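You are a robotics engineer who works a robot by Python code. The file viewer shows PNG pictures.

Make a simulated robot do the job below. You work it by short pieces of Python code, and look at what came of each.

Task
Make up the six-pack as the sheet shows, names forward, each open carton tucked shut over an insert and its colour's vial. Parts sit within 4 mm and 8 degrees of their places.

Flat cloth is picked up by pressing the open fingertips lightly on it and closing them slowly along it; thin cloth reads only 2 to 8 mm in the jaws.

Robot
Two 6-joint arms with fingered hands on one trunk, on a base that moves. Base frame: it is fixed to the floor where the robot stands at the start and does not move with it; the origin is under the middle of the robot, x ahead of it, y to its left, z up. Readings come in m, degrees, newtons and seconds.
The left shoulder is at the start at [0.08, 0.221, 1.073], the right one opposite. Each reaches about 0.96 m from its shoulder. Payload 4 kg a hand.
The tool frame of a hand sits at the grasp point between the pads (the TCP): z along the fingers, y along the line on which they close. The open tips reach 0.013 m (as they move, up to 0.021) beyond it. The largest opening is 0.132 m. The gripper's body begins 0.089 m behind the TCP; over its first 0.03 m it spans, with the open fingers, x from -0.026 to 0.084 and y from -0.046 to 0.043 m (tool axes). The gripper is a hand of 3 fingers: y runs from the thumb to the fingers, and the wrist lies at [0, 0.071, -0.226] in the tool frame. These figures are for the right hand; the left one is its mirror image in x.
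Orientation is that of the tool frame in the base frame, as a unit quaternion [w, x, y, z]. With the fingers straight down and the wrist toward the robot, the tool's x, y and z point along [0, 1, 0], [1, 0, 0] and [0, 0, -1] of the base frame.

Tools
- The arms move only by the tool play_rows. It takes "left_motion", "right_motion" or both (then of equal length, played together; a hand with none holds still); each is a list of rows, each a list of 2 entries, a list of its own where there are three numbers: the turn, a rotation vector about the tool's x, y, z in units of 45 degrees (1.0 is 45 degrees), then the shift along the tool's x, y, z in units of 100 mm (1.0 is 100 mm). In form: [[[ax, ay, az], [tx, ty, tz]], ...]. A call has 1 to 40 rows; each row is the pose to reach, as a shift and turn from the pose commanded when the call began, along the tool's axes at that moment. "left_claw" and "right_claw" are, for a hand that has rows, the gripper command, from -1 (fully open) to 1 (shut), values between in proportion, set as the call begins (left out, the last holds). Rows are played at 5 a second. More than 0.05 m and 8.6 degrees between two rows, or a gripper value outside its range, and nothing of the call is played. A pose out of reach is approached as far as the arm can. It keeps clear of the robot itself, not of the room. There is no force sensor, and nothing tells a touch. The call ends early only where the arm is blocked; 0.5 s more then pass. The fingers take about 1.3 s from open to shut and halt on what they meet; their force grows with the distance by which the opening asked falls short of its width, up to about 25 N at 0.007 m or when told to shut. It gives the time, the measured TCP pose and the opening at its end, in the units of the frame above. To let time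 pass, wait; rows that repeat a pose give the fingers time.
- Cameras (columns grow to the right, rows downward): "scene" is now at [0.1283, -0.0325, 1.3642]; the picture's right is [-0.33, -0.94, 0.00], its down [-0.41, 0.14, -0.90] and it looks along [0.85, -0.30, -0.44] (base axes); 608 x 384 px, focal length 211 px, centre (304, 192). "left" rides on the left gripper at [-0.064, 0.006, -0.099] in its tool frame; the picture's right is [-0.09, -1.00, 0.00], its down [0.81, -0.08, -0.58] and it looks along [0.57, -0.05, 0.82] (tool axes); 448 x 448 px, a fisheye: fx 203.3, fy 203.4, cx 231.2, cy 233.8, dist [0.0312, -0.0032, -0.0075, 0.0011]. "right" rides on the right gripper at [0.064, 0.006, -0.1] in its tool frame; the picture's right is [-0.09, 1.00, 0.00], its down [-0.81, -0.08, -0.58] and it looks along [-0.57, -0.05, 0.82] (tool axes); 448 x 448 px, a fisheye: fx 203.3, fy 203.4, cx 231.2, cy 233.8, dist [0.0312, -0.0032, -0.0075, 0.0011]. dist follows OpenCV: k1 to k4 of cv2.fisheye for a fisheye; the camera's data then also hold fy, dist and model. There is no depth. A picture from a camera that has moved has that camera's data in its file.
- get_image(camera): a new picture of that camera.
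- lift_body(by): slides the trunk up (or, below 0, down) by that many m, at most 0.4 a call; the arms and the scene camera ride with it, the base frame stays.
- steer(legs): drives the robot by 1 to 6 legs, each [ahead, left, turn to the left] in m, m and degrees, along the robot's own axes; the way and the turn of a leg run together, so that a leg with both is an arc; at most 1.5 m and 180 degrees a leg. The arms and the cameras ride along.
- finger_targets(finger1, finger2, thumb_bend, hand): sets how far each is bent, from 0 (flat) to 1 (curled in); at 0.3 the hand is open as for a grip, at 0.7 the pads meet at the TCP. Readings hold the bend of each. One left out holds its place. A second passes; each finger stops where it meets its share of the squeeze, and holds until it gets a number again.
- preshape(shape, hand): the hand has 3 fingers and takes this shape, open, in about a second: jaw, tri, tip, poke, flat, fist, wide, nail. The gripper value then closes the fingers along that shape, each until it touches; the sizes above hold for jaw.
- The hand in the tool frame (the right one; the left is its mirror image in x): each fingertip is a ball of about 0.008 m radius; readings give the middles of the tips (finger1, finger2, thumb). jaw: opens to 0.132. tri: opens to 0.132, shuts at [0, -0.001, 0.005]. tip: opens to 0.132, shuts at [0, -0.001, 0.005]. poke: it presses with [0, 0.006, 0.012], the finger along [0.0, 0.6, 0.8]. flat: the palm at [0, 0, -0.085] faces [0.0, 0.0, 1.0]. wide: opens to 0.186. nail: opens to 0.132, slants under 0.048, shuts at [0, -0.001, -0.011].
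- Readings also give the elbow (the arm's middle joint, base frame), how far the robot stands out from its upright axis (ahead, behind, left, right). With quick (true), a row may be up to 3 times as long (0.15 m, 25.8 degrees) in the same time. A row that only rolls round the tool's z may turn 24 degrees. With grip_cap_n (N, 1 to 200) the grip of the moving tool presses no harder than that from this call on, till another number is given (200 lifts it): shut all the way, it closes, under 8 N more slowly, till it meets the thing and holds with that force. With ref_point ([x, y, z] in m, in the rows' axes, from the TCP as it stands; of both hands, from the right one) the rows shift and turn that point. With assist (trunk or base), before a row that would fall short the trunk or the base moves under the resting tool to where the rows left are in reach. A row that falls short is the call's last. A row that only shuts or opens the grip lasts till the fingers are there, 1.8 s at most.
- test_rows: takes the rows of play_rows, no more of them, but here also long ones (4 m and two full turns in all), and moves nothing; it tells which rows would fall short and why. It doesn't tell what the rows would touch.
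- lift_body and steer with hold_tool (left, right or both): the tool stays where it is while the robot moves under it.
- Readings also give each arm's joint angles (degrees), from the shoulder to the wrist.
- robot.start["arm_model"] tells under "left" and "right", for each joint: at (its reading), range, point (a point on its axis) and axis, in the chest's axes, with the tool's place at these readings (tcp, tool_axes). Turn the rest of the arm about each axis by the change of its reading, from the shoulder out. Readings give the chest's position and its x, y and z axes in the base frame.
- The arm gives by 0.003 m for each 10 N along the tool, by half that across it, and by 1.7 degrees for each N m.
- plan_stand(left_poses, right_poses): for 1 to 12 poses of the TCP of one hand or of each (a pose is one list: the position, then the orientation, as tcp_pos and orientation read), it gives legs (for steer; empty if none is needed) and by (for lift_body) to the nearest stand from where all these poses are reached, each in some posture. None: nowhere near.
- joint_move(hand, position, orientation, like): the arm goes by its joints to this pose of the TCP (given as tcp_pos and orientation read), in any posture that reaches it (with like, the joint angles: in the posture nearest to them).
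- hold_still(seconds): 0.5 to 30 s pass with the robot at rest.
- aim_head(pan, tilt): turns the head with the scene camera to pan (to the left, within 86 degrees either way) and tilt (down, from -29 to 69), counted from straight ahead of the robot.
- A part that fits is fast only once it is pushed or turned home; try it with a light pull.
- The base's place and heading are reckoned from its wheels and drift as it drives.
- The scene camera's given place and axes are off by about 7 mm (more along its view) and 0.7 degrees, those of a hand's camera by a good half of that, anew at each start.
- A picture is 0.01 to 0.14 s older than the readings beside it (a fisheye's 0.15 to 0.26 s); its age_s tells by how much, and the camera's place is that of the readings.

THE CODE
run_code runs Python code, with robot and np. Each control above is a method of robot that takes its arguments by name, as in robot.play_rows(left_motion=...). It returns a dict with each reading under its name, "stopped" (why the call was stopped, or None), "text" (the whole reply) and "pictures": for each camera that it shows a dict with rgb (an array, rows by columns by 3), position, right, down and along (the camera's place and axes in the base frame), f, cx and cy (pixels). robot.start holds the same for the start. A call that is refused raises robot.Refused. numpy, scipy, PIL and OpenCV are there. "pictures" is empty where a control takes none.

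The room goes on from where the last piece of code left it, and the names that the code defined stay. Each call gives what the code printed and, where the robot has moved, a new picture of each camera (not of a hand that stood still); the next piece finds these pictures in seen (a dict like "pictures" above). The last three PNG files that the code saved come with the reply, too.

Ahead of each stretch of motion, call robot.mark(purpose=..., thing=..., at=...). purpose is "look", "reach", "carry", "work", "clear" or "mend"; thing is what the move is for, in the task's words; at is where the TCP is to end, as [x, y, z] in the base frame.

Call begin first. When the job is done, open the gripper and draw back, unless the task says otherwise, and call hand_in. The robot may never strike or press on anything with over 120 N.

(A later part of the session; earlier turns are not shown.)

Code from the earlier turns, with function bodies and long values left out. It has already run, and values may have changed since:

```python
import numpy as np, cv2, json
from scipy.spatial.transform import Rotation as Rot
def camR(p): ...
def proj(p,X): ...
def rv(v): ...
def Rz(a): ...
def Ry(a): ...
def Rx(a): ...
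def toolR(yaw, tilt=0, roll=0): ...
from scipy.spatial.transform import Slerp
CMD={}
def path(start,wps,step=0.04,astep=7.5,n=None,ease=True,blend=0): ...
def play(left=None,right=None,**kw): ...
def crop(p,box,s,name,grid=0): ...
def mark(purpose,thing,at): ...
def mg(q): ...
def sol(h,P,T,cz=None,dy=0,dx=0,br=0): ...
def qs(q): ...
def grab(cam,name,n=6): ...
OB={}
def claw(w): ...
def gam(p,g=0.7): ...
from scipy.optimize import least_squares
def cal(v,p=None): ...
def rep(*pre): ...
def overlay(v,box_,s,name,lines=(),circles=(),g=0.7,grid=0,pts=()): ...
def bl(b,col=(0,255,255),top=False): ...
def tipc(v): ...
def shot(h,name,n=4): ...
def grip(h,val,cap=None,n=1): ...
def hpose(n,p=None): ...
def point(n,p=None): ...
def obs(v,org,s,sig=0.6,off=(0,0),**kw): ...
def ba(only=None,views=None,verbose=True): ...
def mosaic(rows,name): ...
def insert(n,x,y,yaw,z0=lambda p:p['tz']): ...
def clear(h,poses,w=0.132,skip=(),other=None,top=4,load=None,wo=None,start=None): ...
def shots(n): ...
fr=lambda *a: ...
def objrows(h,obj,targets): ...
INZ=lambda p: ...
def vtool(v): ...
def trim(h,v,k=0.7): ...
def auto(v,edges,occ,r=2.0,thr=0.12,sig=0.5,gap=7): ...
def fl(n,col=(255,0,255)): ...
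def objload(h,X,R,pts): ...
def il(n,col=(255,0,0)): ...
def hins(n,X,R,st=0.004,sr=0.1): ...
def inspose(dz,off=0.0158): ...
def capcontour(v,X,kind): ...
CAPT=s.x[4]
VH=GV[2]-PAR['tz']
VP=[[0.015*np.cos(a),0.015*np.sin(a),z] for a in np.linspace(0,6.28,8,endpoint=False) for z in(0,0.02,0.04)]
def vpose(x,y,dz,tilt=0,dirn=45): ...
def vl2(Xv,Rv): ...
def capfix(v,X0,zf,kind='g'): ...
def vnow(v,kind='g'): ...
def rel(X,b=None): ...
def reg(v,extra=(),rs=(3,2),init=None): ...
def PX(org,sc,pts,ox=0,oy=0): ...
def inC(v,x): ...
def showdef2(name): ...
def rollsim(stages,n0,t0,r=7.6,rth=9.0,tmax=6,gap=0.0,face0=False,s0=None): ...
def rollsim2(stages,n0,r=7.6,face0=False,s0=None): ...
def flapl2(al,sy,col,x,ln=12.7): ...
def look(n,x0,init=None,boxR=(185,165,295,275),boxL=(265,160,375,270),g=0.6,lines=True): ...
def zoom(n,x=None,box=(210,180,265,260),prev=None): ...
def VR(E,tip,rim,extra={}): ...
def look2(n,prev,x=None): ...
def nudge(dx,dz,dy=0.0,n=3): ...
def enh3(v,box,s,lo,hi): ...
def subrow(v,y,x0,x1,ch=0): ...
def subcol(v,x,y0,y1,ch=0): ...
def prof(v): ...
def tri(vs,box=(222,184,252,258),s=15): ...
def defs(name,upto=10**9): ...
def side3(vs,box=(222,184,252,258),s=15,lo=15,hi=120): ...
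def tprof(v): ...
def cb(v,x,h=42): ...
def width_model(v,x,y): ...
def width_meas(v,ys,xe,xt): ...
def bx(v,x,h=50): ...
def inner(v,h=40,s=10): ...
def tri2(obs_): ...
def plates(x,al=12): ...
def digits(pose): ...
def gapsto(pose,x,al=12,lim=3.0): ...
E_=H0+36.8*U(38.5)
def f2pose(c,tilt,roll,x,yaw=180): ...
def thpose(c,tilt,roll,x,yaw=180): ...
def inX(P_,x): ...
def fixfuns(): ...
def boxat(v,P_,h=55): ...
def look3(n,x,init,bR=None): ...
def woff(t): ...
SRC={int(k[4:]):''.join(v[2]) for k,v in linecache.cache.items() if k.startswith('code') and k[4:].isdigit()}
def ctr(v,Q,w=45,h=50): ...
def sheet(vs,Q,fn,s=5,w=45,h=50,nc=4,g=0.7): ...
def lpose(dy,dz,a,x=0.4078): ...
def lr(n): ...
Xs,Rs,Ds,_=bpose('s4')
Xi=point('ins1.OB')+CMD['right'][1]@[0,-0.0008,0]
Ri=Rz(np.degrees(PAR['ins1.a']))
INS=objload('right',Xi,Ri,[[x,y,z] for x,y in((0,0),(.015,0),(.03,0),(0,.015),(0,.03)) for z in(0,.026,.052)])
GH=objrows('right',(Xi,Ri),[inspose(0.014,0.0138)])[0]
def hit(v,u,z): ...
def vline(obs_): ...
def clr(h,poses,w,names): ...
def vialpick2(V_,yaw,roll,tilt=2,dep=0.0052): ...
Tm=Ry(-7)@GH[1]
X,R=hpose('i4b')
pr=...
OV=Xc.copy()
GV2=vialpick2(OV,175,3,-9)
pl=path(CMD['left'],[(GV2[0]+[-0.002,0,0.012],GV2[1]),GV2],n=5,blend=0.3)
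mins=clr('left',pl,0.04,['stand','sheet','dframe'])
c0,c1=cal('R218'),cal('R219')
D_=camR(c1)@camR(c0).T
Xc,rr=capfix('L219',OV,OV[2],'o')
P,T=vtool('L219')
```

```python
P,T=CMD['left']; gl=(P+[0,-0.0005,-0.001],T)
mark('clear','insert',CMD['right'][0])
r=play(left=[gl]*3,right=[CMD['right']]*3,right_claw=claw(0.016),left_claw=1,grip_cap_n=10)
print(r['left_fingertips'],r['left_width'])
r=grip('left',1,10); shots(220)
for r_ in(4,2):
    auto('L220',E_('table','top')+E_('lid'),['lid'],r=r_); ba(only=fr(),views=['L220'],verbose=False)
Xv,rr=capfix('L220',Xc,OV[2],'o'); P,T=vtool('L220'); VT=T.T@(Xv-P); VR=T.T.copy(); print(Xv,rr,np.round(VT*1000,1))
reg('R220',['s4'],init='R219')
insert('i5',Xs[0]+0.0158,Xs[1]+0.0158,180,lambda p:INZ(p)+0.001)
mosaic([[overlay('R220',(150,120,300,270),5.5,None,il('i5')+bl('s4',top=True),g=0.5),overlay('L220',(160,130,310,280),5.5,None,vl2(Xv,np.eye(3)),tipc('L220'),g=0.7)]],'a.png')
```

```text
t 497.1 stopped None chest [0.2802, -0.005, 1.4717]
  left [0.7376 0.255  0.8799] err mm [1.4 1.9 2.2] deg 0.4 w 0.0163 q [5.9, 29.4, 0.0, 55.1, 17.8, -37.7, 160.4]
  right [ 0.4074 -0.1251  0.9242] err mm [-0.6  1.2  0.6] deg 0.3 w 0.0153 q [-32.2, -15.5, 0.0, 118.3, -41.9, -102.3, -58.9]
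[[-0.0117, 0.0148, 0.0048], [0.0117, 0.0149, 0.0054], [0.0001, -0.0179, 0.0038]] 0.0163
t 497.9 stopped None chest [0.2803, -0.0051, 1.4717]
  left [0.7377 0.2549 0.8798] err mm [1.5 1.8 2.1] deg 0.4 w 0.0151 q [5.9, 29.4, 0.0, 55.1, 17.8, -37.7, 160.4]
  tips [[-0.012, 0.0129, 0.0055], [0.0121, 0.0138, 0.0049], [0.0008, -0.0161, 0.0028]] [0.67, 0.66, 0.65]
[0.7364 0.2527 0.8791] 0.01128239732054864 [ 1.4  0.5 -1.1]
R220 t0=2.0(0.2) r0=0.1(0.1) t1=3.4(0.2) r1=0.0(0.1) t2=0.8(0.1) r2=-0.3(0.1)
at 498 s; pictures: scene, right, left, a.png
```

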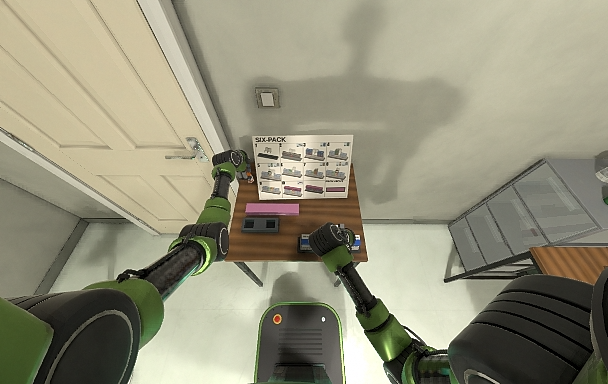

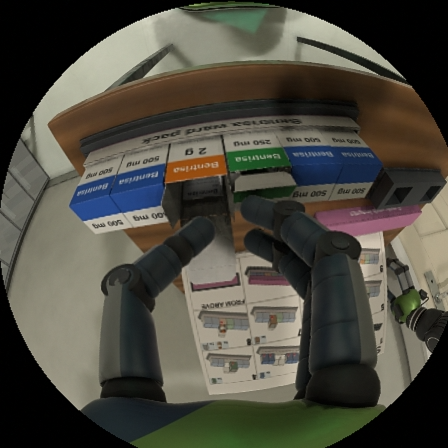

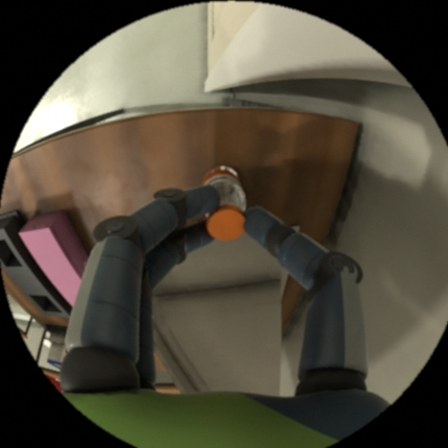

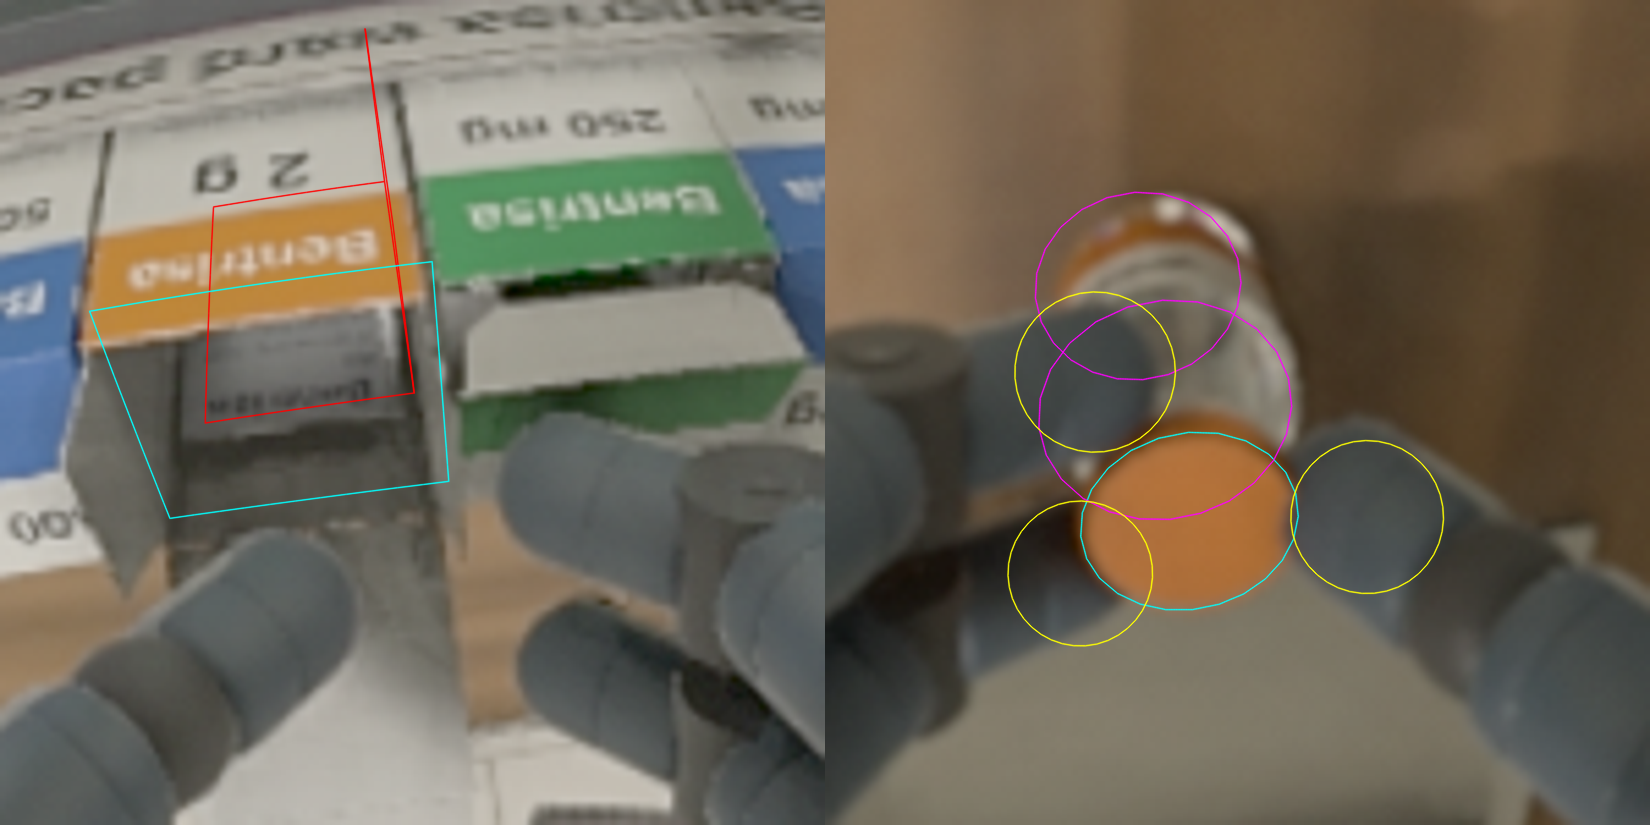

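```python
OB.pop('ovial',None); CUR='s4'
trim('left','L220',1.0)
Xb=Xv-[0,0,VH]; LOADV=objload('left',Xb,np.eye(3),VP); P,T=CMD['left']
Rd=Rz(92-175); Xd,_=vpose(-0.002,-0.002,0.014); GHv=objrows('left',(Xb,np.eye(3)),[(Xd,Rd)])[0]; print(np.round(GHv[0],4),qs(sol('left',*GHv)))
pl=path(CMD['left'],[(P+[-0.004,0,0.015],T),(P+[-0.06,0.012,0.045],Rz(-6)@T),([0.58,0.245,0.95],Rz(-25)@T),([0.45,0.07,0.995],Rz(-62)@T),(GHv[0]+[-0.008,0.03,0.02],GHv[1]),(GHv[0]+[-0.002,0,0.011],GHv[1]),GHv],step=0.036,blend=0.7)
P,T=CMD['right']
pr=path(CMD['right'],[(P+[-0.003,0,0.025],T),([0.40,-0.17,0.975],toolR(105,0,-18)),([0.42,-0.36,0.99],toolR(140,-5,0))],step=0.035,blend=0.7)
clear('left',pl,w=0.015,load=LOADV,skip=('table',),other=pr,wo=0.016,top=8); print([round(mg(sol('left',*q))) for q in pl])
clear('right',pr,w=0.016,skip=('table',),other=pl,top=5)
```

```text
trim left [1.  0.9 0.3] [-0.24  0.1  -0.62]
[ 0.4087 -0.1422  0.9672] [-37, 8, 101, 39, -78, 132] m37
left rows 19 step 0.035 6.5 margin 11 dq 11 | glid 1mm r17 LOAD; s4fR 6mm r18 LOAD; s4fL 11mm r18 LOAD; s4lid 11mm r18 LOAD; s4 14mm r18 LOAD; s5 14mm r18 LOAD; s3c 17mm r18 LOAD; dframe 19mm r0 cam
[11, 15, 20, 26, 32, 35, 37, 36, 34, 31, 29, 27, 28, 29, 30, 31, 32, 35, 37]
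right rows 10 step 0.032 6.9 margin 11 dq 12 | glid 1mm r0 f; s4fL 20mm r0 f; s4lid 24mm r0 f; s4tuk 24mm r0 f; s4fR 27mm r0 th
at 498 s; pictures: none, as the robot has not moved
```

```python
mark('carry','orange vial',GHv[0]-[0,0,0.05])
r=play(left=pl+[pl[-1]],right=pr); shot('left','L221',8); shot('right','R221',6); print(r['left_fingertips'])
reg('L221'); Xv,Rv,Xb=vnow('L221','o')
b_=(150,100,310,280)
mosaic([[overlay('L221',b_,5.5,None,vl2(Xv,Rv)+bl('s4',top=True)+il('i5')[:2],g=0.55,grid=20),overlay('L221',b_,5.5,None,g=0.55)]],'a.png')
```

```text
t 503.0 stopped None chest [0.2785, -0.0048, 1.4723]
  left [ 0.4113 -0.1449  0.968 ] err mm [ 2.6 -2.8  0.8] deg 0.7 w 0.0152 q [-37.4, 8.0, 0.0, 100.9, 38.5, -77.8, 133.1]
  right [ 0.4194 -0.3594  0.991 ] err mm [-0.6  0.6  1. ] deg 0.3 w 0.0151 q [16.0, -12.9, 0.0, 128.3, -17.5, -73.7, -157.1]
[[-0.0118, 0.0115, 0.0049], [0.0121, 0.0138, 0.0049], [0.0008, -0.0161, 0.0028]]
L221 t0=0.1(0.4) r0=-0.1(0.1) t1=-0.3(0.4) r1=-0.1(0.1) t2=-0.8(0.3) r2=0.3(0.1)
L221 t0=0.0(0.4) r0=0.0(0.1) t1=-0.3(0.4) r1=-0.2(0.1) t2=-1.0(0.3) r2=0.3(0.1)
cap shift [ 0.2 -0.   0. ] r 10.98 base rel rim [ 1.4 -3.9 15.4] cmd-act [ 3.5 -1.8  1.4]
at 503 s; pictures: scene, right, left, a.png
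```

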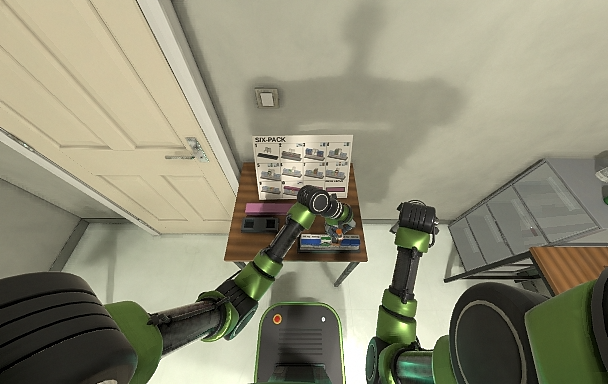

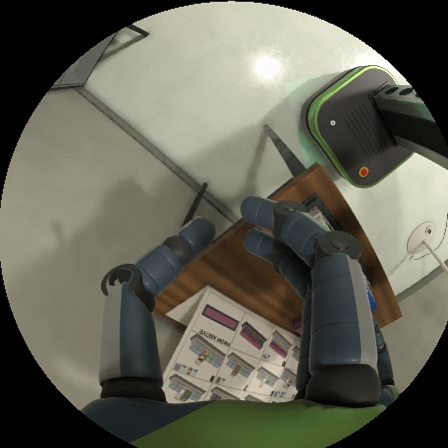

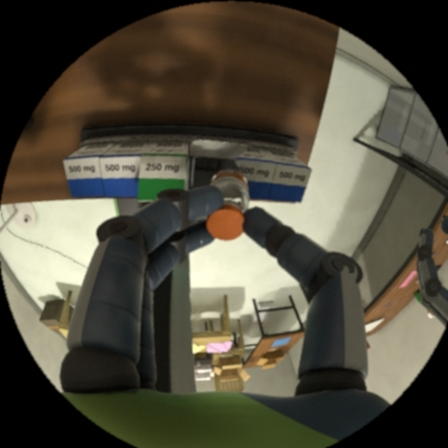

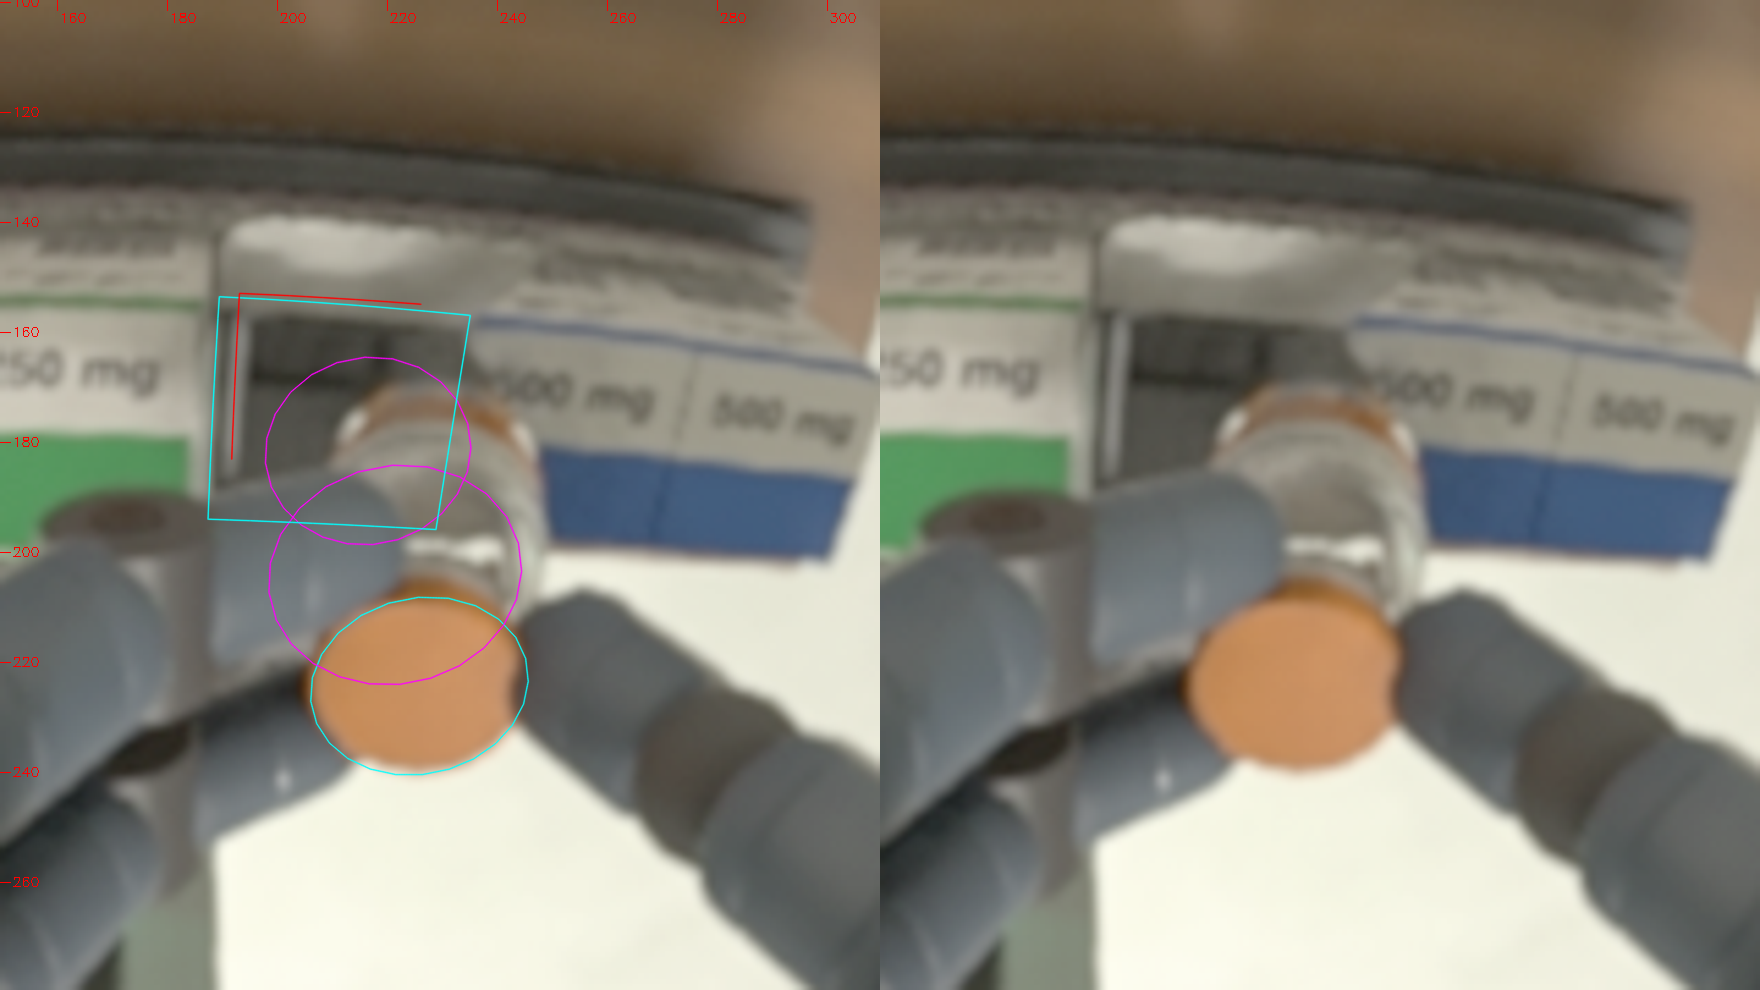

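```python
showdef2('vl2')
from scipy.spatial import ConvexHull
def vaxis(v,Xv,R0,pts,sh=0.040):
    p=cal(v); t=np.linspace(0,2*np.pi,60,endpoint=False)
    def res(a):
        R=rv(np.r_[a,0])@R0
        C=np.vstack([np.c_[r_*np.cos(t),r_*np.sin(t),np.full(60,z-VH)] for z,r_ in((0.0005,0.0145),(0.002,0.015),(sh,0.015))])@R.T+Xv
        E=ConvexHull(proj(p,C)).equations; return (np.array(pts)@E[:,:2].T+E[:,2]).max(1)
    s=least_squares(res,[0.0,0.0],x_scale=0.05); print(np.round(np.degrees(s.x),1),np.round(s.fun,1)); return rv(np.r_[s.x,0])@R0
pts=PX((150,100),5.5,[(334,445),(345,412),(375,388),(420,380),(470,387),(515,410),(540,460),(545,500),(547,550)])
Rv2=vaxis('L221',Xv,Rv,pts); print(rel(Xv),rel(Xv+Rv2@[0,0,-VH]),Rv2[:,2], vtool('L221')[1][:,2])
shot('left','L221b',16)
mosaic([[overlay('L221',(170,130,270,250),8,None,vl2(Xv,Rv2)+bl('s4',top=True)+il('i5')[:2],g=0.55,grid=20),overlay('L221b',(170,130,270,250),8,None,g=0.55)]],'a.png')
u=proj(cal('R221'),Xv)[0]; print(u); s_=grab('scene','S221',8); crop(gam(s_,0.8),(315,200,370,255),16,'b.png',10)
```

```text
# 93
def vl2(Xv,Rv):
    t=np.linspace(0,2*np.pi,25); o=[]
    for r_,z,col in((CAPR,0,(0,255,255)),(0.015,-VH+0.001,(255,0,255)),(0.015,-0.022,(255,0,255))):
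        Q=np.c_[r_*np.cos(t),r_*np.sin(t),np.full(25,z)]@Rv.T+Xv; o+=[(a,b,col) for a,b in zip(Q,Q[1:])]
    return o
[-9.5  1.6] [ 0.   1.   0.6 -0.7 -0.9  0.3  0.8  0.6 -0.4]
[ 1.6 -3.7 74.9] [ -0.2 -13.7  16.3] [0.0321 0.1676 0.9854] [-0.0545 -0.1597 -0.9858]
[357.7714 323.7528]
at 503 s; pictures: a.png, b.png
```

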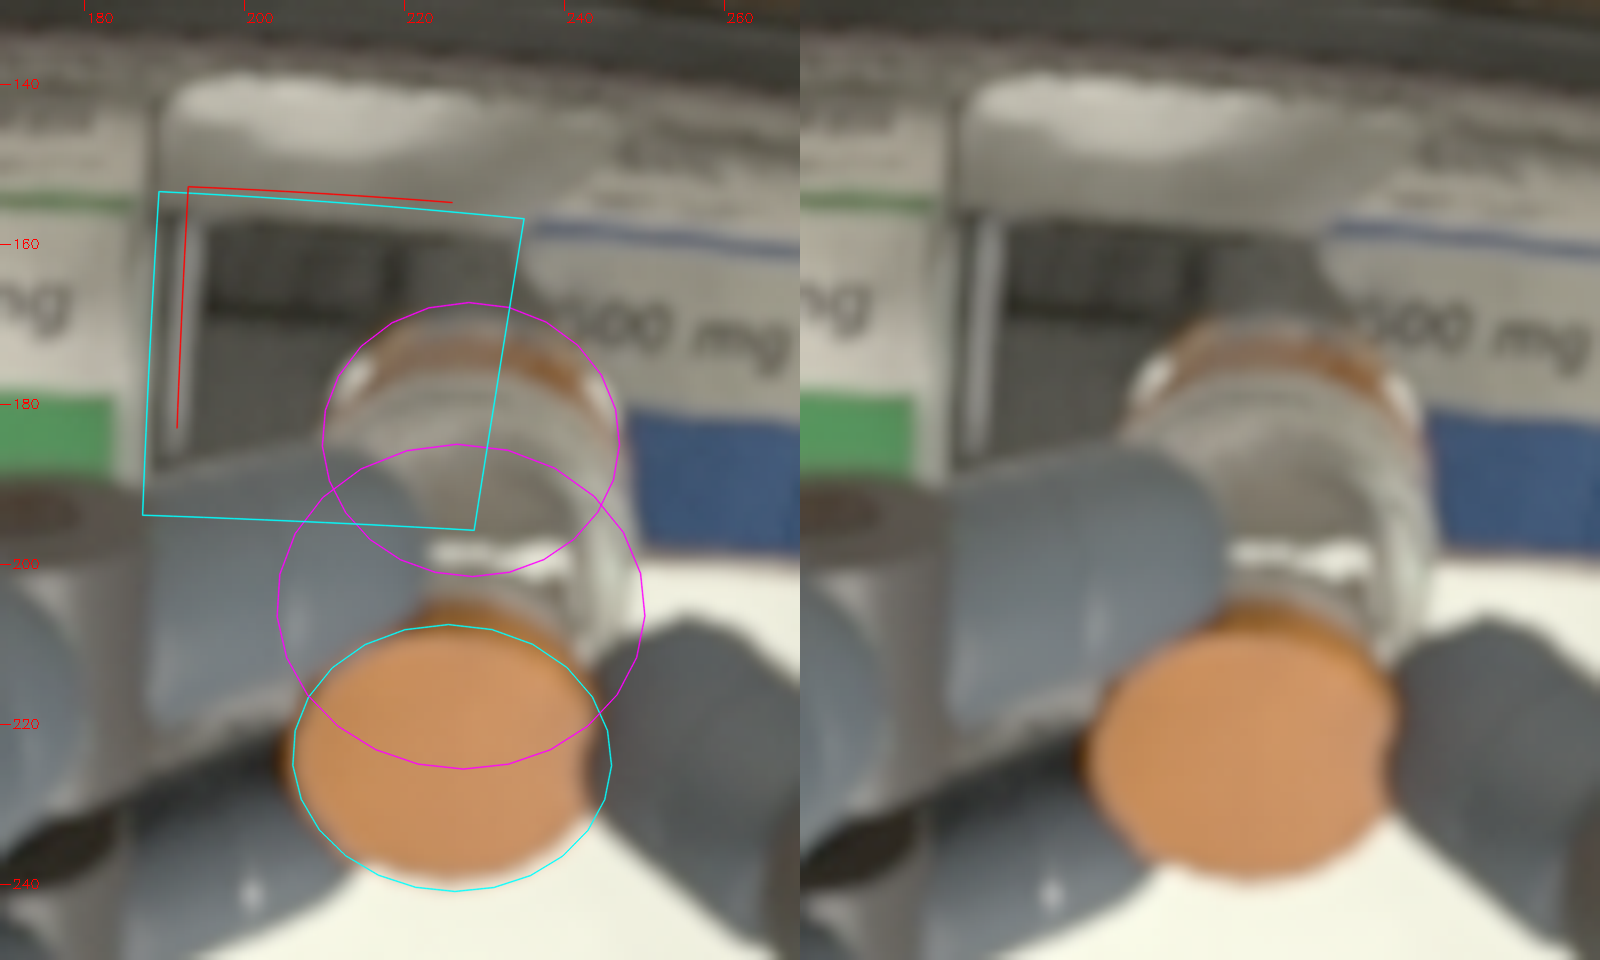

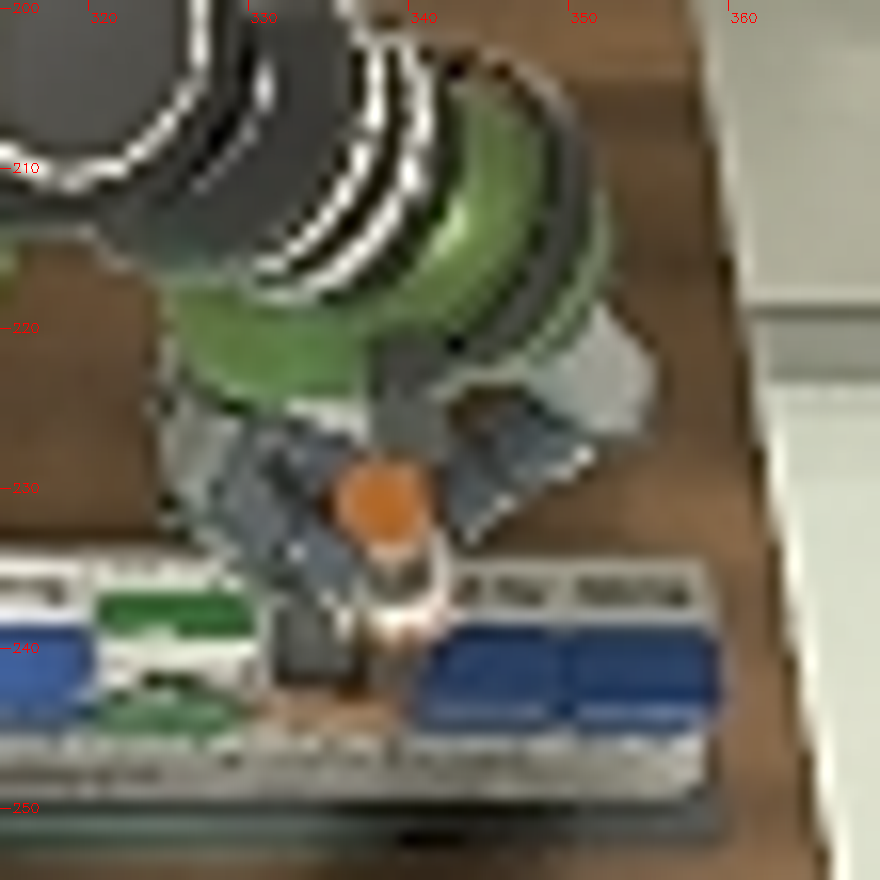

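```python
mosaic([[overlay(v,(185,140,270,250),7,None,g=0.55,grid=10) for v in('L46','L47','L221b')]],'a.png')
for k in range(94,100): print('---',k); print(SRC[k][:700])
```

```text
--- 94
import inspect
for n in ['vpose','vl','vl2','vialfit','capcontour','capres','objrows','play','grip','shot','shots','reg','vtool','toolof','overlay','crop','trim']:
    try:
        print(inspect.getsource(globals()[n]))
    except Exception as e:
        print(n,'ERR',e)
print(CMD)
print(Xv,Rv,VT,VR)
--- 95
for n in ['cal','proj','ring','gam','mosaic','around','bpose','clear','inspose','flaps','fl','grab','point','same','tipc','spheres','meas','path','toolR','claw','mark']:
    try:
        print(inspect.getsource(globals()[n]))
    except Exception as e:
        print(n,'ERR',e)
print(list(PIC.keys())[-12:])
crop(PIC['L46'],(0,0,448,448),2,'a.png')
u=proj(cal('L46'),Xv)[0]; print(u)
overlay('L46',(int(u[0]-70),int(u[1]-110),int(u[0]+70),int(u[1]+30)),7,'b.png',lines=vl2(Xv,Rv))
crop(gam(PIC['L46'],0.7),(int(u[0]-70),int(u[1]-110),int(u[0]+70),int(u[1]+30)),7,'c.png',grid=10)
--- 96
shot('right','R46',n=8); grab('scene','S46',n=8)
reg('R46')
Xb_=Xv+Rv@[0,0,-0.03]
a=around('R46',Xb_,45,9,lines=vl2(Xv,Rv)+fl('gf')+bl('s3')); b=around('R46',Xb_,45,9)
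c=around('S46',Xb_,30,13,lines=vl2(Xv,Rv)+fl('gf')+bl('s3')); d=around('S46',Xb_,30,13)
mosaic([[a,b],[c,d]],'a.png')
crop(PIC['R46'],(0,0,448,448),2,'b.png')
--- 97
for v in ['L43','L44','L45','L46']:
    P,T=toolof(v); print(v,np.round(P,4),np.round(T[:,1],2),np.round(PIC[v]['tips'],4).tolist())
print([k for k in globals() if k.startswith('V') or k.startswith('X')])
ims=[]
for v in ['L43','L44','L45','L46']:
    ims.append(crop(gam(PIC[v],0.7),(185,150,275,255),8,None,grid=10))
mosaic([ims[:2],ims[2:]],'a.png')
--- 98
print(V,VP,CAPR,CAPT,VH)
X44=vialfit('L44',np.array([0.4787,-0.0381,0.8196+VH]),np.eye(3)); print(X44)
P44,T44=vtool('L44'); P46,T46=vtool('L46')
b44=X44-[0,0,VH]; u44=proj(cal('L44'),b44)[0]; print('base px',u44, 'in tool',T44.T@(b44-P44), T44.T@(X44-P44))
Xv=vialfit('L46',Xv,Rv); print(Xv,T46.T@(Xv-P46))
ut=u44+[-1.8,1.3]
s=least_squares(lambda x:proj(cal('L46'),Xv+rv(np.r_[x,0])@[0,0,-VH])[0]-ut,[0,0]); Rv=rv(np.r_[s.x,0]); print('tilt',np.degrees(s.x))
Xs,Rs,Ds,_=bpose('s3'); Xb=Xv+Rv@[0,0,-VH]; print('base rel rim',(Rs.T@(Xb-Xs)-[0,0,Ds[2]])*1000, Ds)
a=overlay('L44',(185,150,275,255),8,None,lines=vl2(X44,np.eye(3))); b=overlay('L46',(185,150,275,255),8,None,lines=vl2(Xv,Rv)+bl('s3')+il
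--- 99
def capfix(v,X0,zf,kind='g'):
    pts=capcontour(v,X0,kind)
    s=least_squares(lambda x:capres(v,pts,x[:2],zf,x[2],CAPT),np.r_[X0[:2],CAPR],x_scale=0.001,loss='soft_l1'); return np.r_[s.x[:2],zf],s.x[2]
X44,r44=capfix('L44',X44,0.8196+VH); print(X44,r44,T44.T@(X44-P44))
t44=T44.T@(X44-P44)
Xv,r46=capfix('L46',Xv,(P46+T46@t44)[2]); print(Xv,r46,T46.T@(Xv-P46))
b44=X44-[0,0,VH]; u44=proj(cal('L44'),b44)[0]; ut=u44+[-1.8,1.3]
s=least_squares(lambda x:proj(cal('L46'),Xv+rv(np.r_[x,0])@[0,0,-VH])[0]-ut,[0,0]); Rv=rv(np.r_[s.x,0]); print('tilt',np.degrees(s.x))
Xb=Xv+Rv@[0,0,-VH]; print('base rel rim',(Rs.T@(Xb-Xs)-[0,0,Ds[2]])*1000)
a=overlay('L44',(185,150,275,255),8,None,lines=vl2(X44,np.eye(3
at 503 s; pictures: a.png
```

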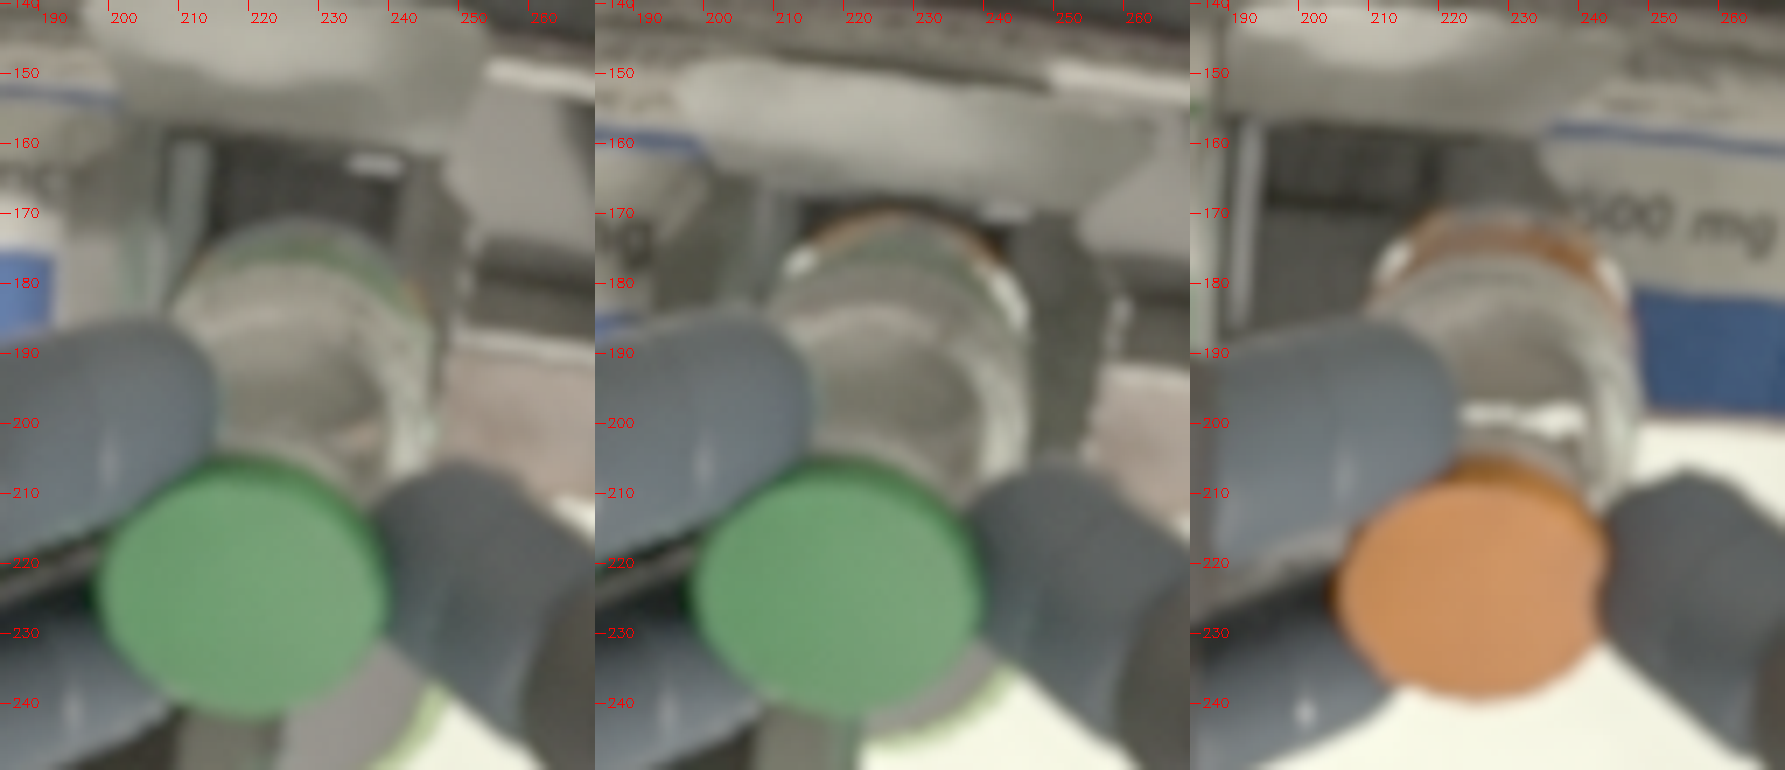

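```python
P,T=vtool('L221'); p_=cal('L221')
def capfit3(v,X0,R,r_=0.01125):
    pts=capcontour(v,X0,'o'); p=cal(v); t=np.linspace(0,2*np.pi,60,endpoint=False)
    u=proj(p,X0)[0]; pts=np.array([q for q in pts if not(q[0]>u[0]+12 and abs(q[1]-u[1])<9)])
    def res(x):
        C=np.vstack([np.c_[r_*np.cos(t),r_*np.sin(t),np.full(60,z)] for z in(0,-CAPT)])@R.T+x
        E=ConvexHull(proj(p,C)).equations; return (pts@E[:,:2].T+E[:,2]).max(1)
    s=least_squares(res,X0,x_scale=0.001,loss='soft_l1'); print(len(pts),np.round(s.fun,1)); return s.x
X3=capfit3('L221',Xv,Rv2); print('cap in tool',np.round(T.T@(X3-P)*1000,1),'was',np.round(VT*1000,1))
X0_=capfit3('L220',vtool('L220')[0]+vtool('L220')[1]@VT,np.eye(3)); print('on table',X0_, np.round(vtool('L220')[1].T@(X0_-vtool('L220')[0])*1000,1))
pts=PX((185,140),7,[(1372-1190,290),(1385-1190,250),(1420-1190,218),(1500-1190,205),(1570-1190,220),(1618-1190,268),(1636-1190,340),(1642-1190,420)])
Rv3=vaxis('L221',X3,Rv2,pts); print(rel(X3),rel(X3+Rv3@[0,0,-VH]),np.round(T.T@Rv3[:,2],3))
```

```text
23 [-0.2 -0.3 -0.2 -0.4 -0.3 -0.5 -0.4 -0.2  1.   0.8  1.1  1.   1.1 -0.1 -1.8 -2.7 -2.6 -1.4  0.2  0.6  0.7  1.   0.5]
cap in tool [3.3 0.9 2.5] was [ 1.4  0.5 -1.1]
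24 [ 0.4  0.2  0.1 -0.  -0.2 -0.5 -0.5 -0.7  0.2  0.6  0.7  0.5  0.4 -0.3 -0.9 -1.1 -0.6  0.2  0.4  0.9  0.7 -0.3 -0.8  0.3]
on table [0.7364 0.2529 0.8794] [ 1.2  0.4 -1.4]
[-0.6 -0.9] [ 0.2  0.8  0.4 -1.  -0.2  0.3  0.8  0.4]
[-0.5 -4.1 71.5] [ -1.3 -14.7  12.9] [ 0.037  0.02  -0.999]
at 503 s; pictures: none, as the robot has not moved
```

```python
P,T=vtool('L221'); Xv=(Xv+X3)/2; Rv=Slerp([0,1],Rot.from_matrix([Rv2,Rv3]))([0.5]).as_matrix()[0]
ax=Rv[:,2]; Rv=rv(np.cross([0,0,1],ax)/np.linalg.norm(np.cross([0,0,1],ax))*np.arccos(ax[2]))
VT=T.T@(Xv-P); VR=T.T@Rv; Xb=Xv+Rv@[0,0,-VH]; print(rel(Xb))
trim('left','L221',0.0)
tg=[(vpose(-0.001,-0.008,0.015)[0],Rx(-4.8)),vpose(-0.001,-0.002,0.013,0),vpose(-0.001,-0.001,0.007,0.5),vpose(-0.0008,-0.0008,0.003,1.5)]
rows=objrows('left',(Xb-[0.0012,-0.001,0],Rv),tg); clear('left',rows,w=0.012,skip=('table',))
r=play(left=rows+[rows[-1]]); shot('left','L222',10); Xv,Rv,Xb=vnow('L222','o'); print(r['left_fingertips'])
mosaic([[overlay('L222',(175,125,285,255),7,None,vl2(Xv,Rv)+bl('s4',top=True)+il('i5')[:2],g=0.55,grid=20),overlay('L222',(175,125,285,255),7,None,g=0.55)]],'a.png')
```

```text
[ -0.7 -14.2  14.6]
trim left [ 3.5 -1.8  1.4] [-0.14  0.32  0.33]
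left rows 4 step 0.006 5.3 margin 32 dq 4 | glid 20mm r3 f; s4tuk 24mm r3 f; s4lid 25mm r3 f; s4fL 38mm r3 f
t 504.2 stopped None chest [0.2786, -0.0047, 1.4723]
  left [ 0.4109 -0.1411  0.9577] err mm [ 1.2 -2.3  1.2] deg 0.7 w 0.0152 q [-40.6, 10.9, 0.0, 97.8, 29.8, -81.9, 136.6]
L222 t0=0.7(0.4) r0=-0.0(0.1) t1=-0.6(0.4) r1=-0.1(0.1) t2=1.0(0.3) r2=0.1(0.1)
cap shift [-0.2  0.3  0. ] r 11.3 base rel rim [ 0.3 -1.8  2. ] cmd-act [ 3.3 -2.3  0.3]
[[-0.0118, 0.0115, 0.0049], [0.0121, 0.0138, 0.0049], [0.0008, -0.0161, 0.0028]]
at 504 s; pictures: scene, left, a.png
```

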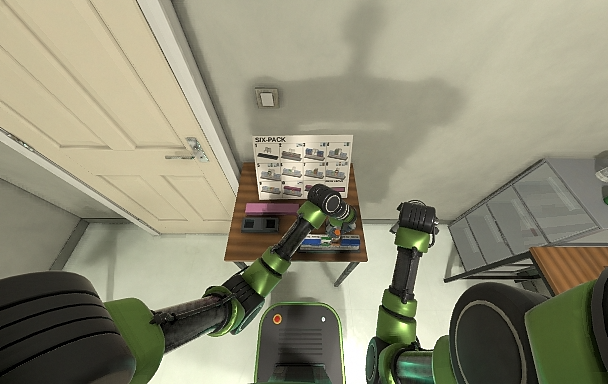

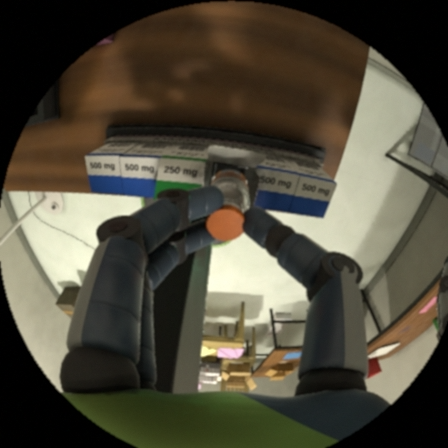

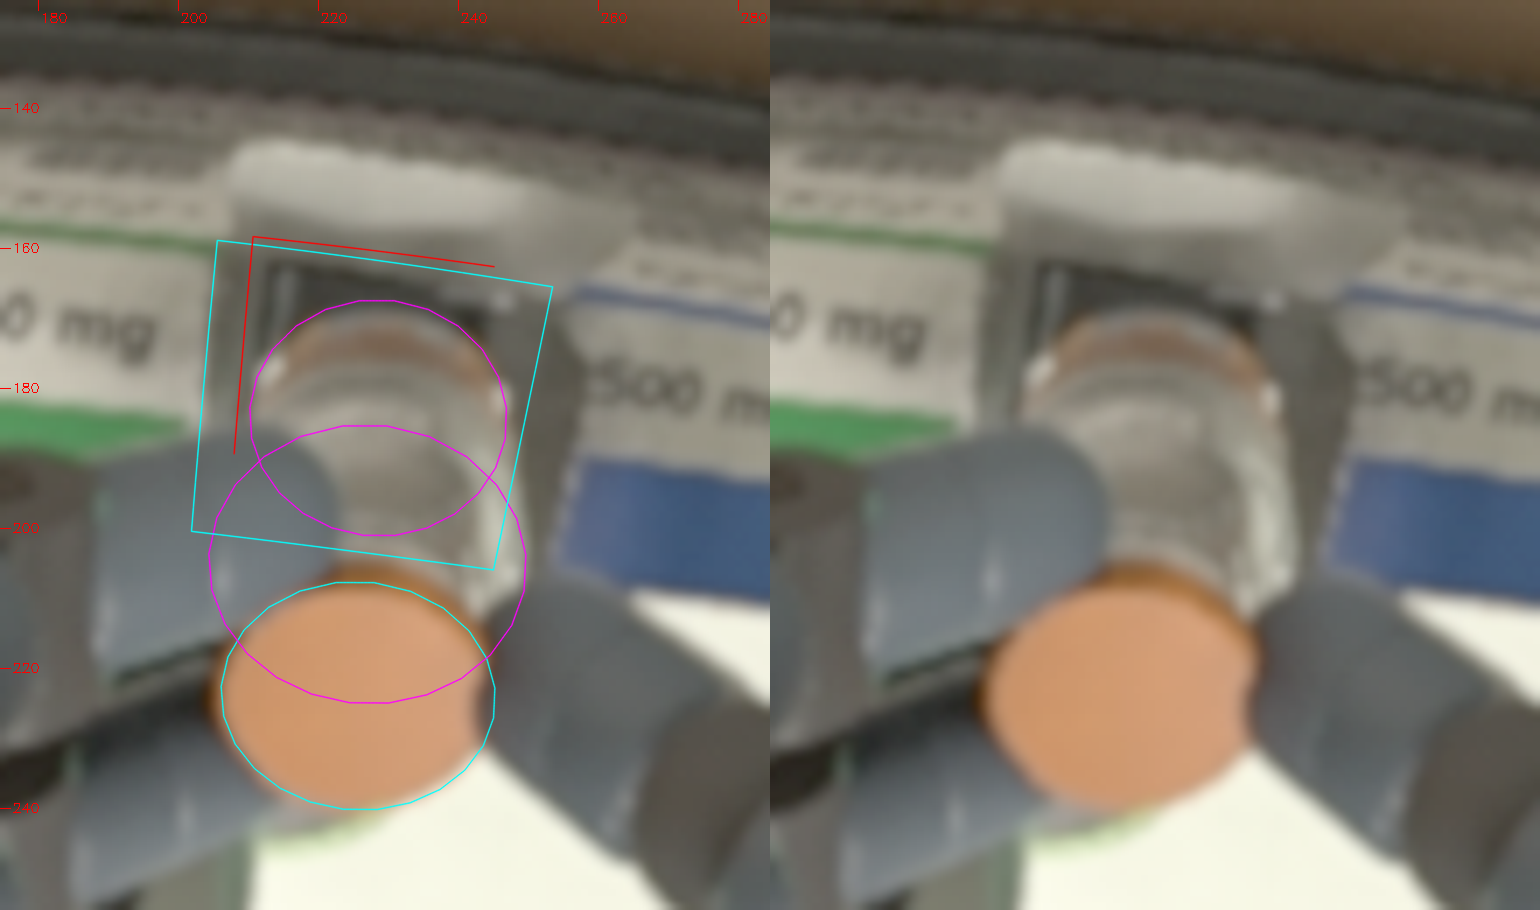

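```python
shot('left','L222b',24)
Lm=bl('s4')+il('i5')
mosaic([[overlay('L221b' if 0 else 'L221',(178,145,238,200),13,None,Lm,g=0.5,grid=10),overlay('L222',(198,150,258,205),13,None,Lm,g=0.5,grid=10)],[np.array(enh3('L221b',(178,145,238,200),13,5,90)),np.array(enh3('L222b',(198,150,258,205),13,5,90))]],'a.png')
print(rel(cal('L221')['position']),rel(cal('L222')['position']))
```

```text
[ 67.1  17.  165.5] [ 67.4   4.9 156.2]
at 504 s; pictures: a.png
```

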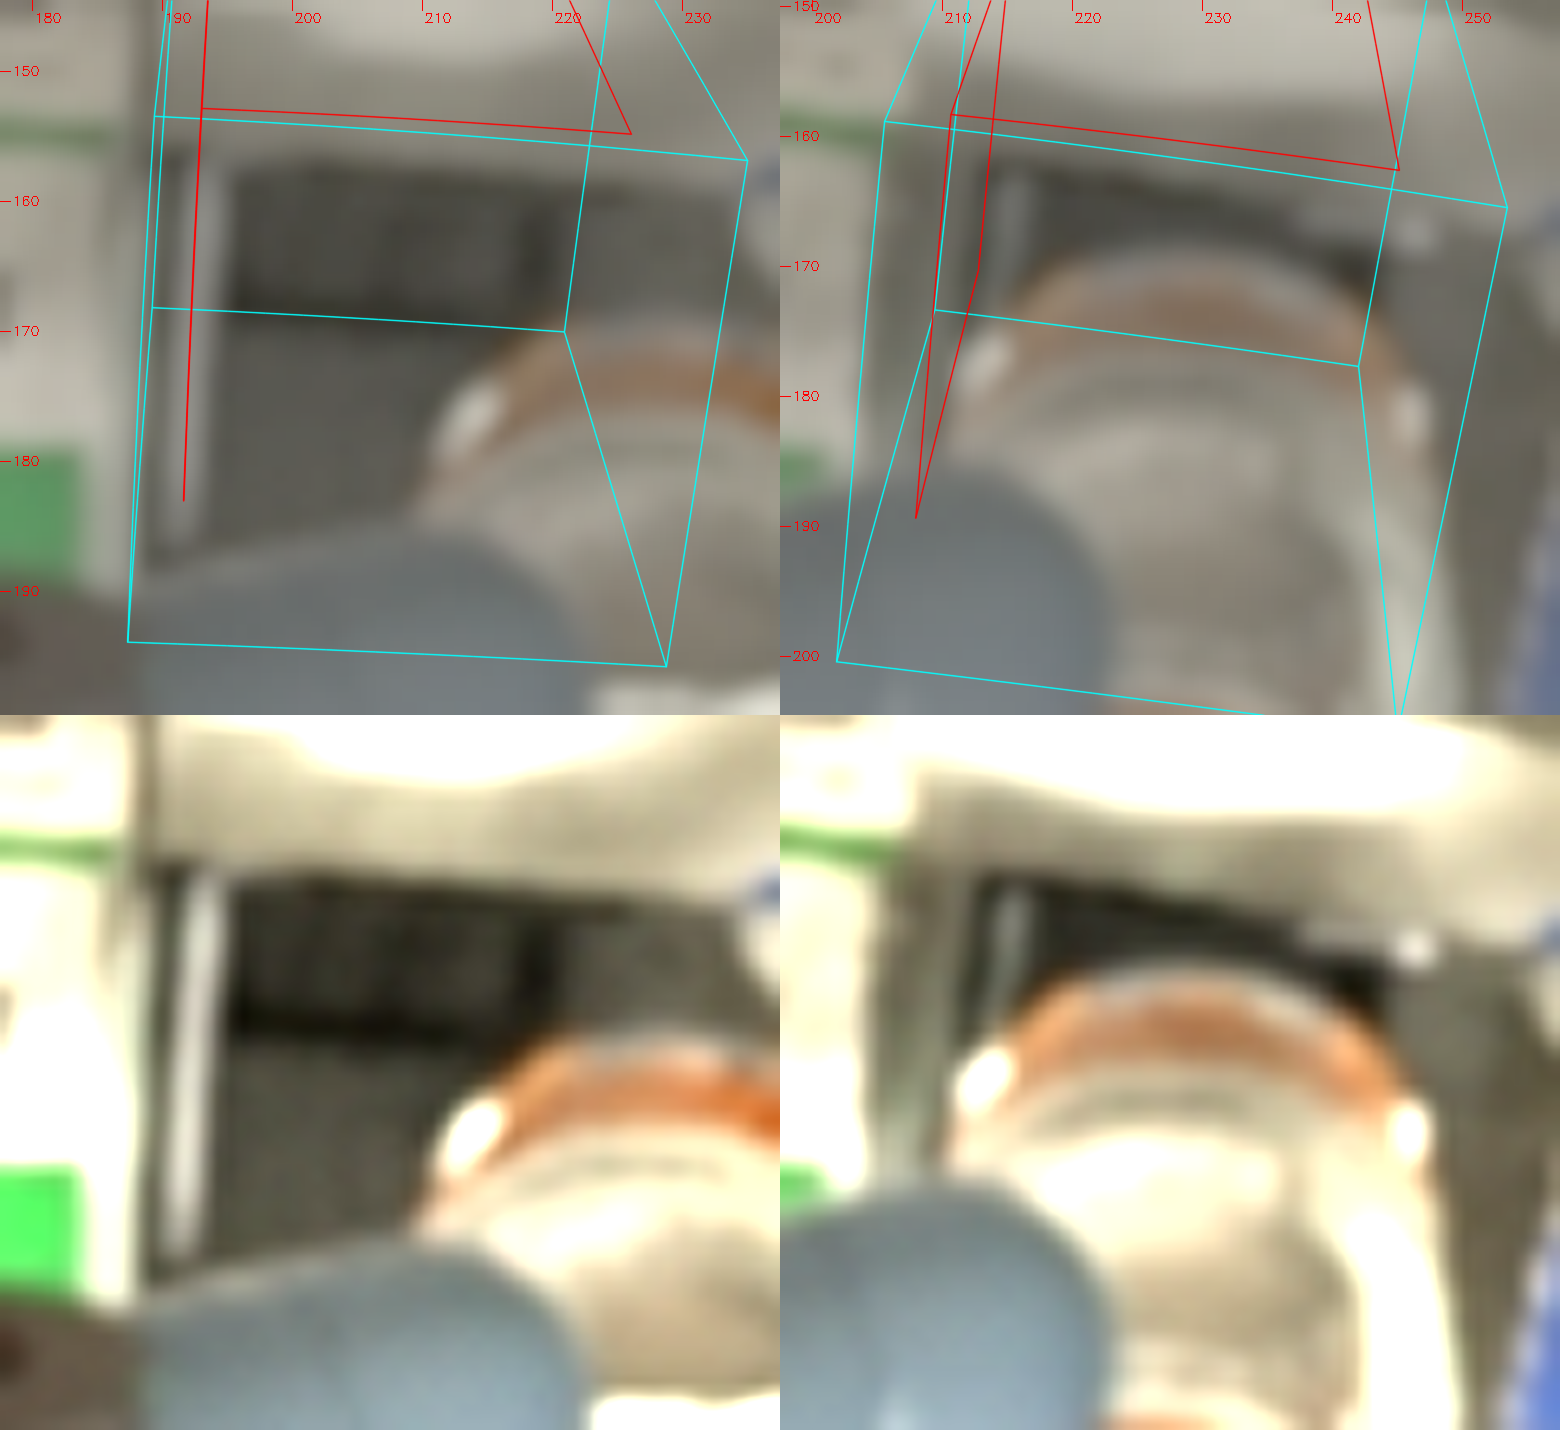

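```python
tg=[vpose(-0.001,-0.0012,-0.004,3),vpose(-0.0028,-0.0024,-0.008,4),vpose(-0.0043,-0.003,-0.0105,4.5),vpose(-0.0045,-0.0032,-0.013,4.5),vpose(-0.0045,-0.0033,-0.016,4.5),vpose(-0.0043,-0.0033,-0.0195,4.3)]
rows=objrows('left',(Xb,Rv),tg); clear('left',rows,w=0.012,skip=('table','s4'))
r=play(left=rows+[rows[-1]]); shot('left','L223',10); Xv,Rv,Xb=vnow('L223','o'); print(r['left_fingertips'])
mosaic([[overlay('L223',(175,125,285,255),5.5,None,vl2(Xv,Rv)+bl('s4',top=True),g=0.55,grid=20),overlay('L223',(175,125,285,255),5.5,None,g=0.55),overlay('L222',(175,125,285,255),5.5,None,g=0.55)]],'a.png')
```

```text
left rows 6 step 0.006 1.8 margin 34 dq 1 | glid -1mm r5 f; s4lid 16mm r5 f; s4fL 16mm r5 f; s4fR 19mm r5 th
t 505.8 stopped None chest [0.2785, -0.0049, 1.4723]
  left [ 0.4098 -0.1402  0.9353] err mm [ 2.6 -2.3  0.5] deg 0.4 w 0.0144 q [-38.9, 9.8, 0.0, 94.9, 34.3, -78.9, 133.7]
L223 t0=0.5(0.4) r0=0.1(0.1) t1=0.1(0.3) r1=-0.4(0.1) t2=-1.3(0.2) r2=-0.1(0.1)
cap shift [-0.1 -0.4  0. ] r 11.23 base rel rim [ -4.9  -2.5 -17.5] cmd-act [ 2.9 -1.5  2.3]
[[-0.0118, 0.0115, 0.0049], [0.0122, 0.0123, 0.0055], [0.0008, -0.0161, 0.0028]]
at 506 s; pictures: scene, left, a.png
```

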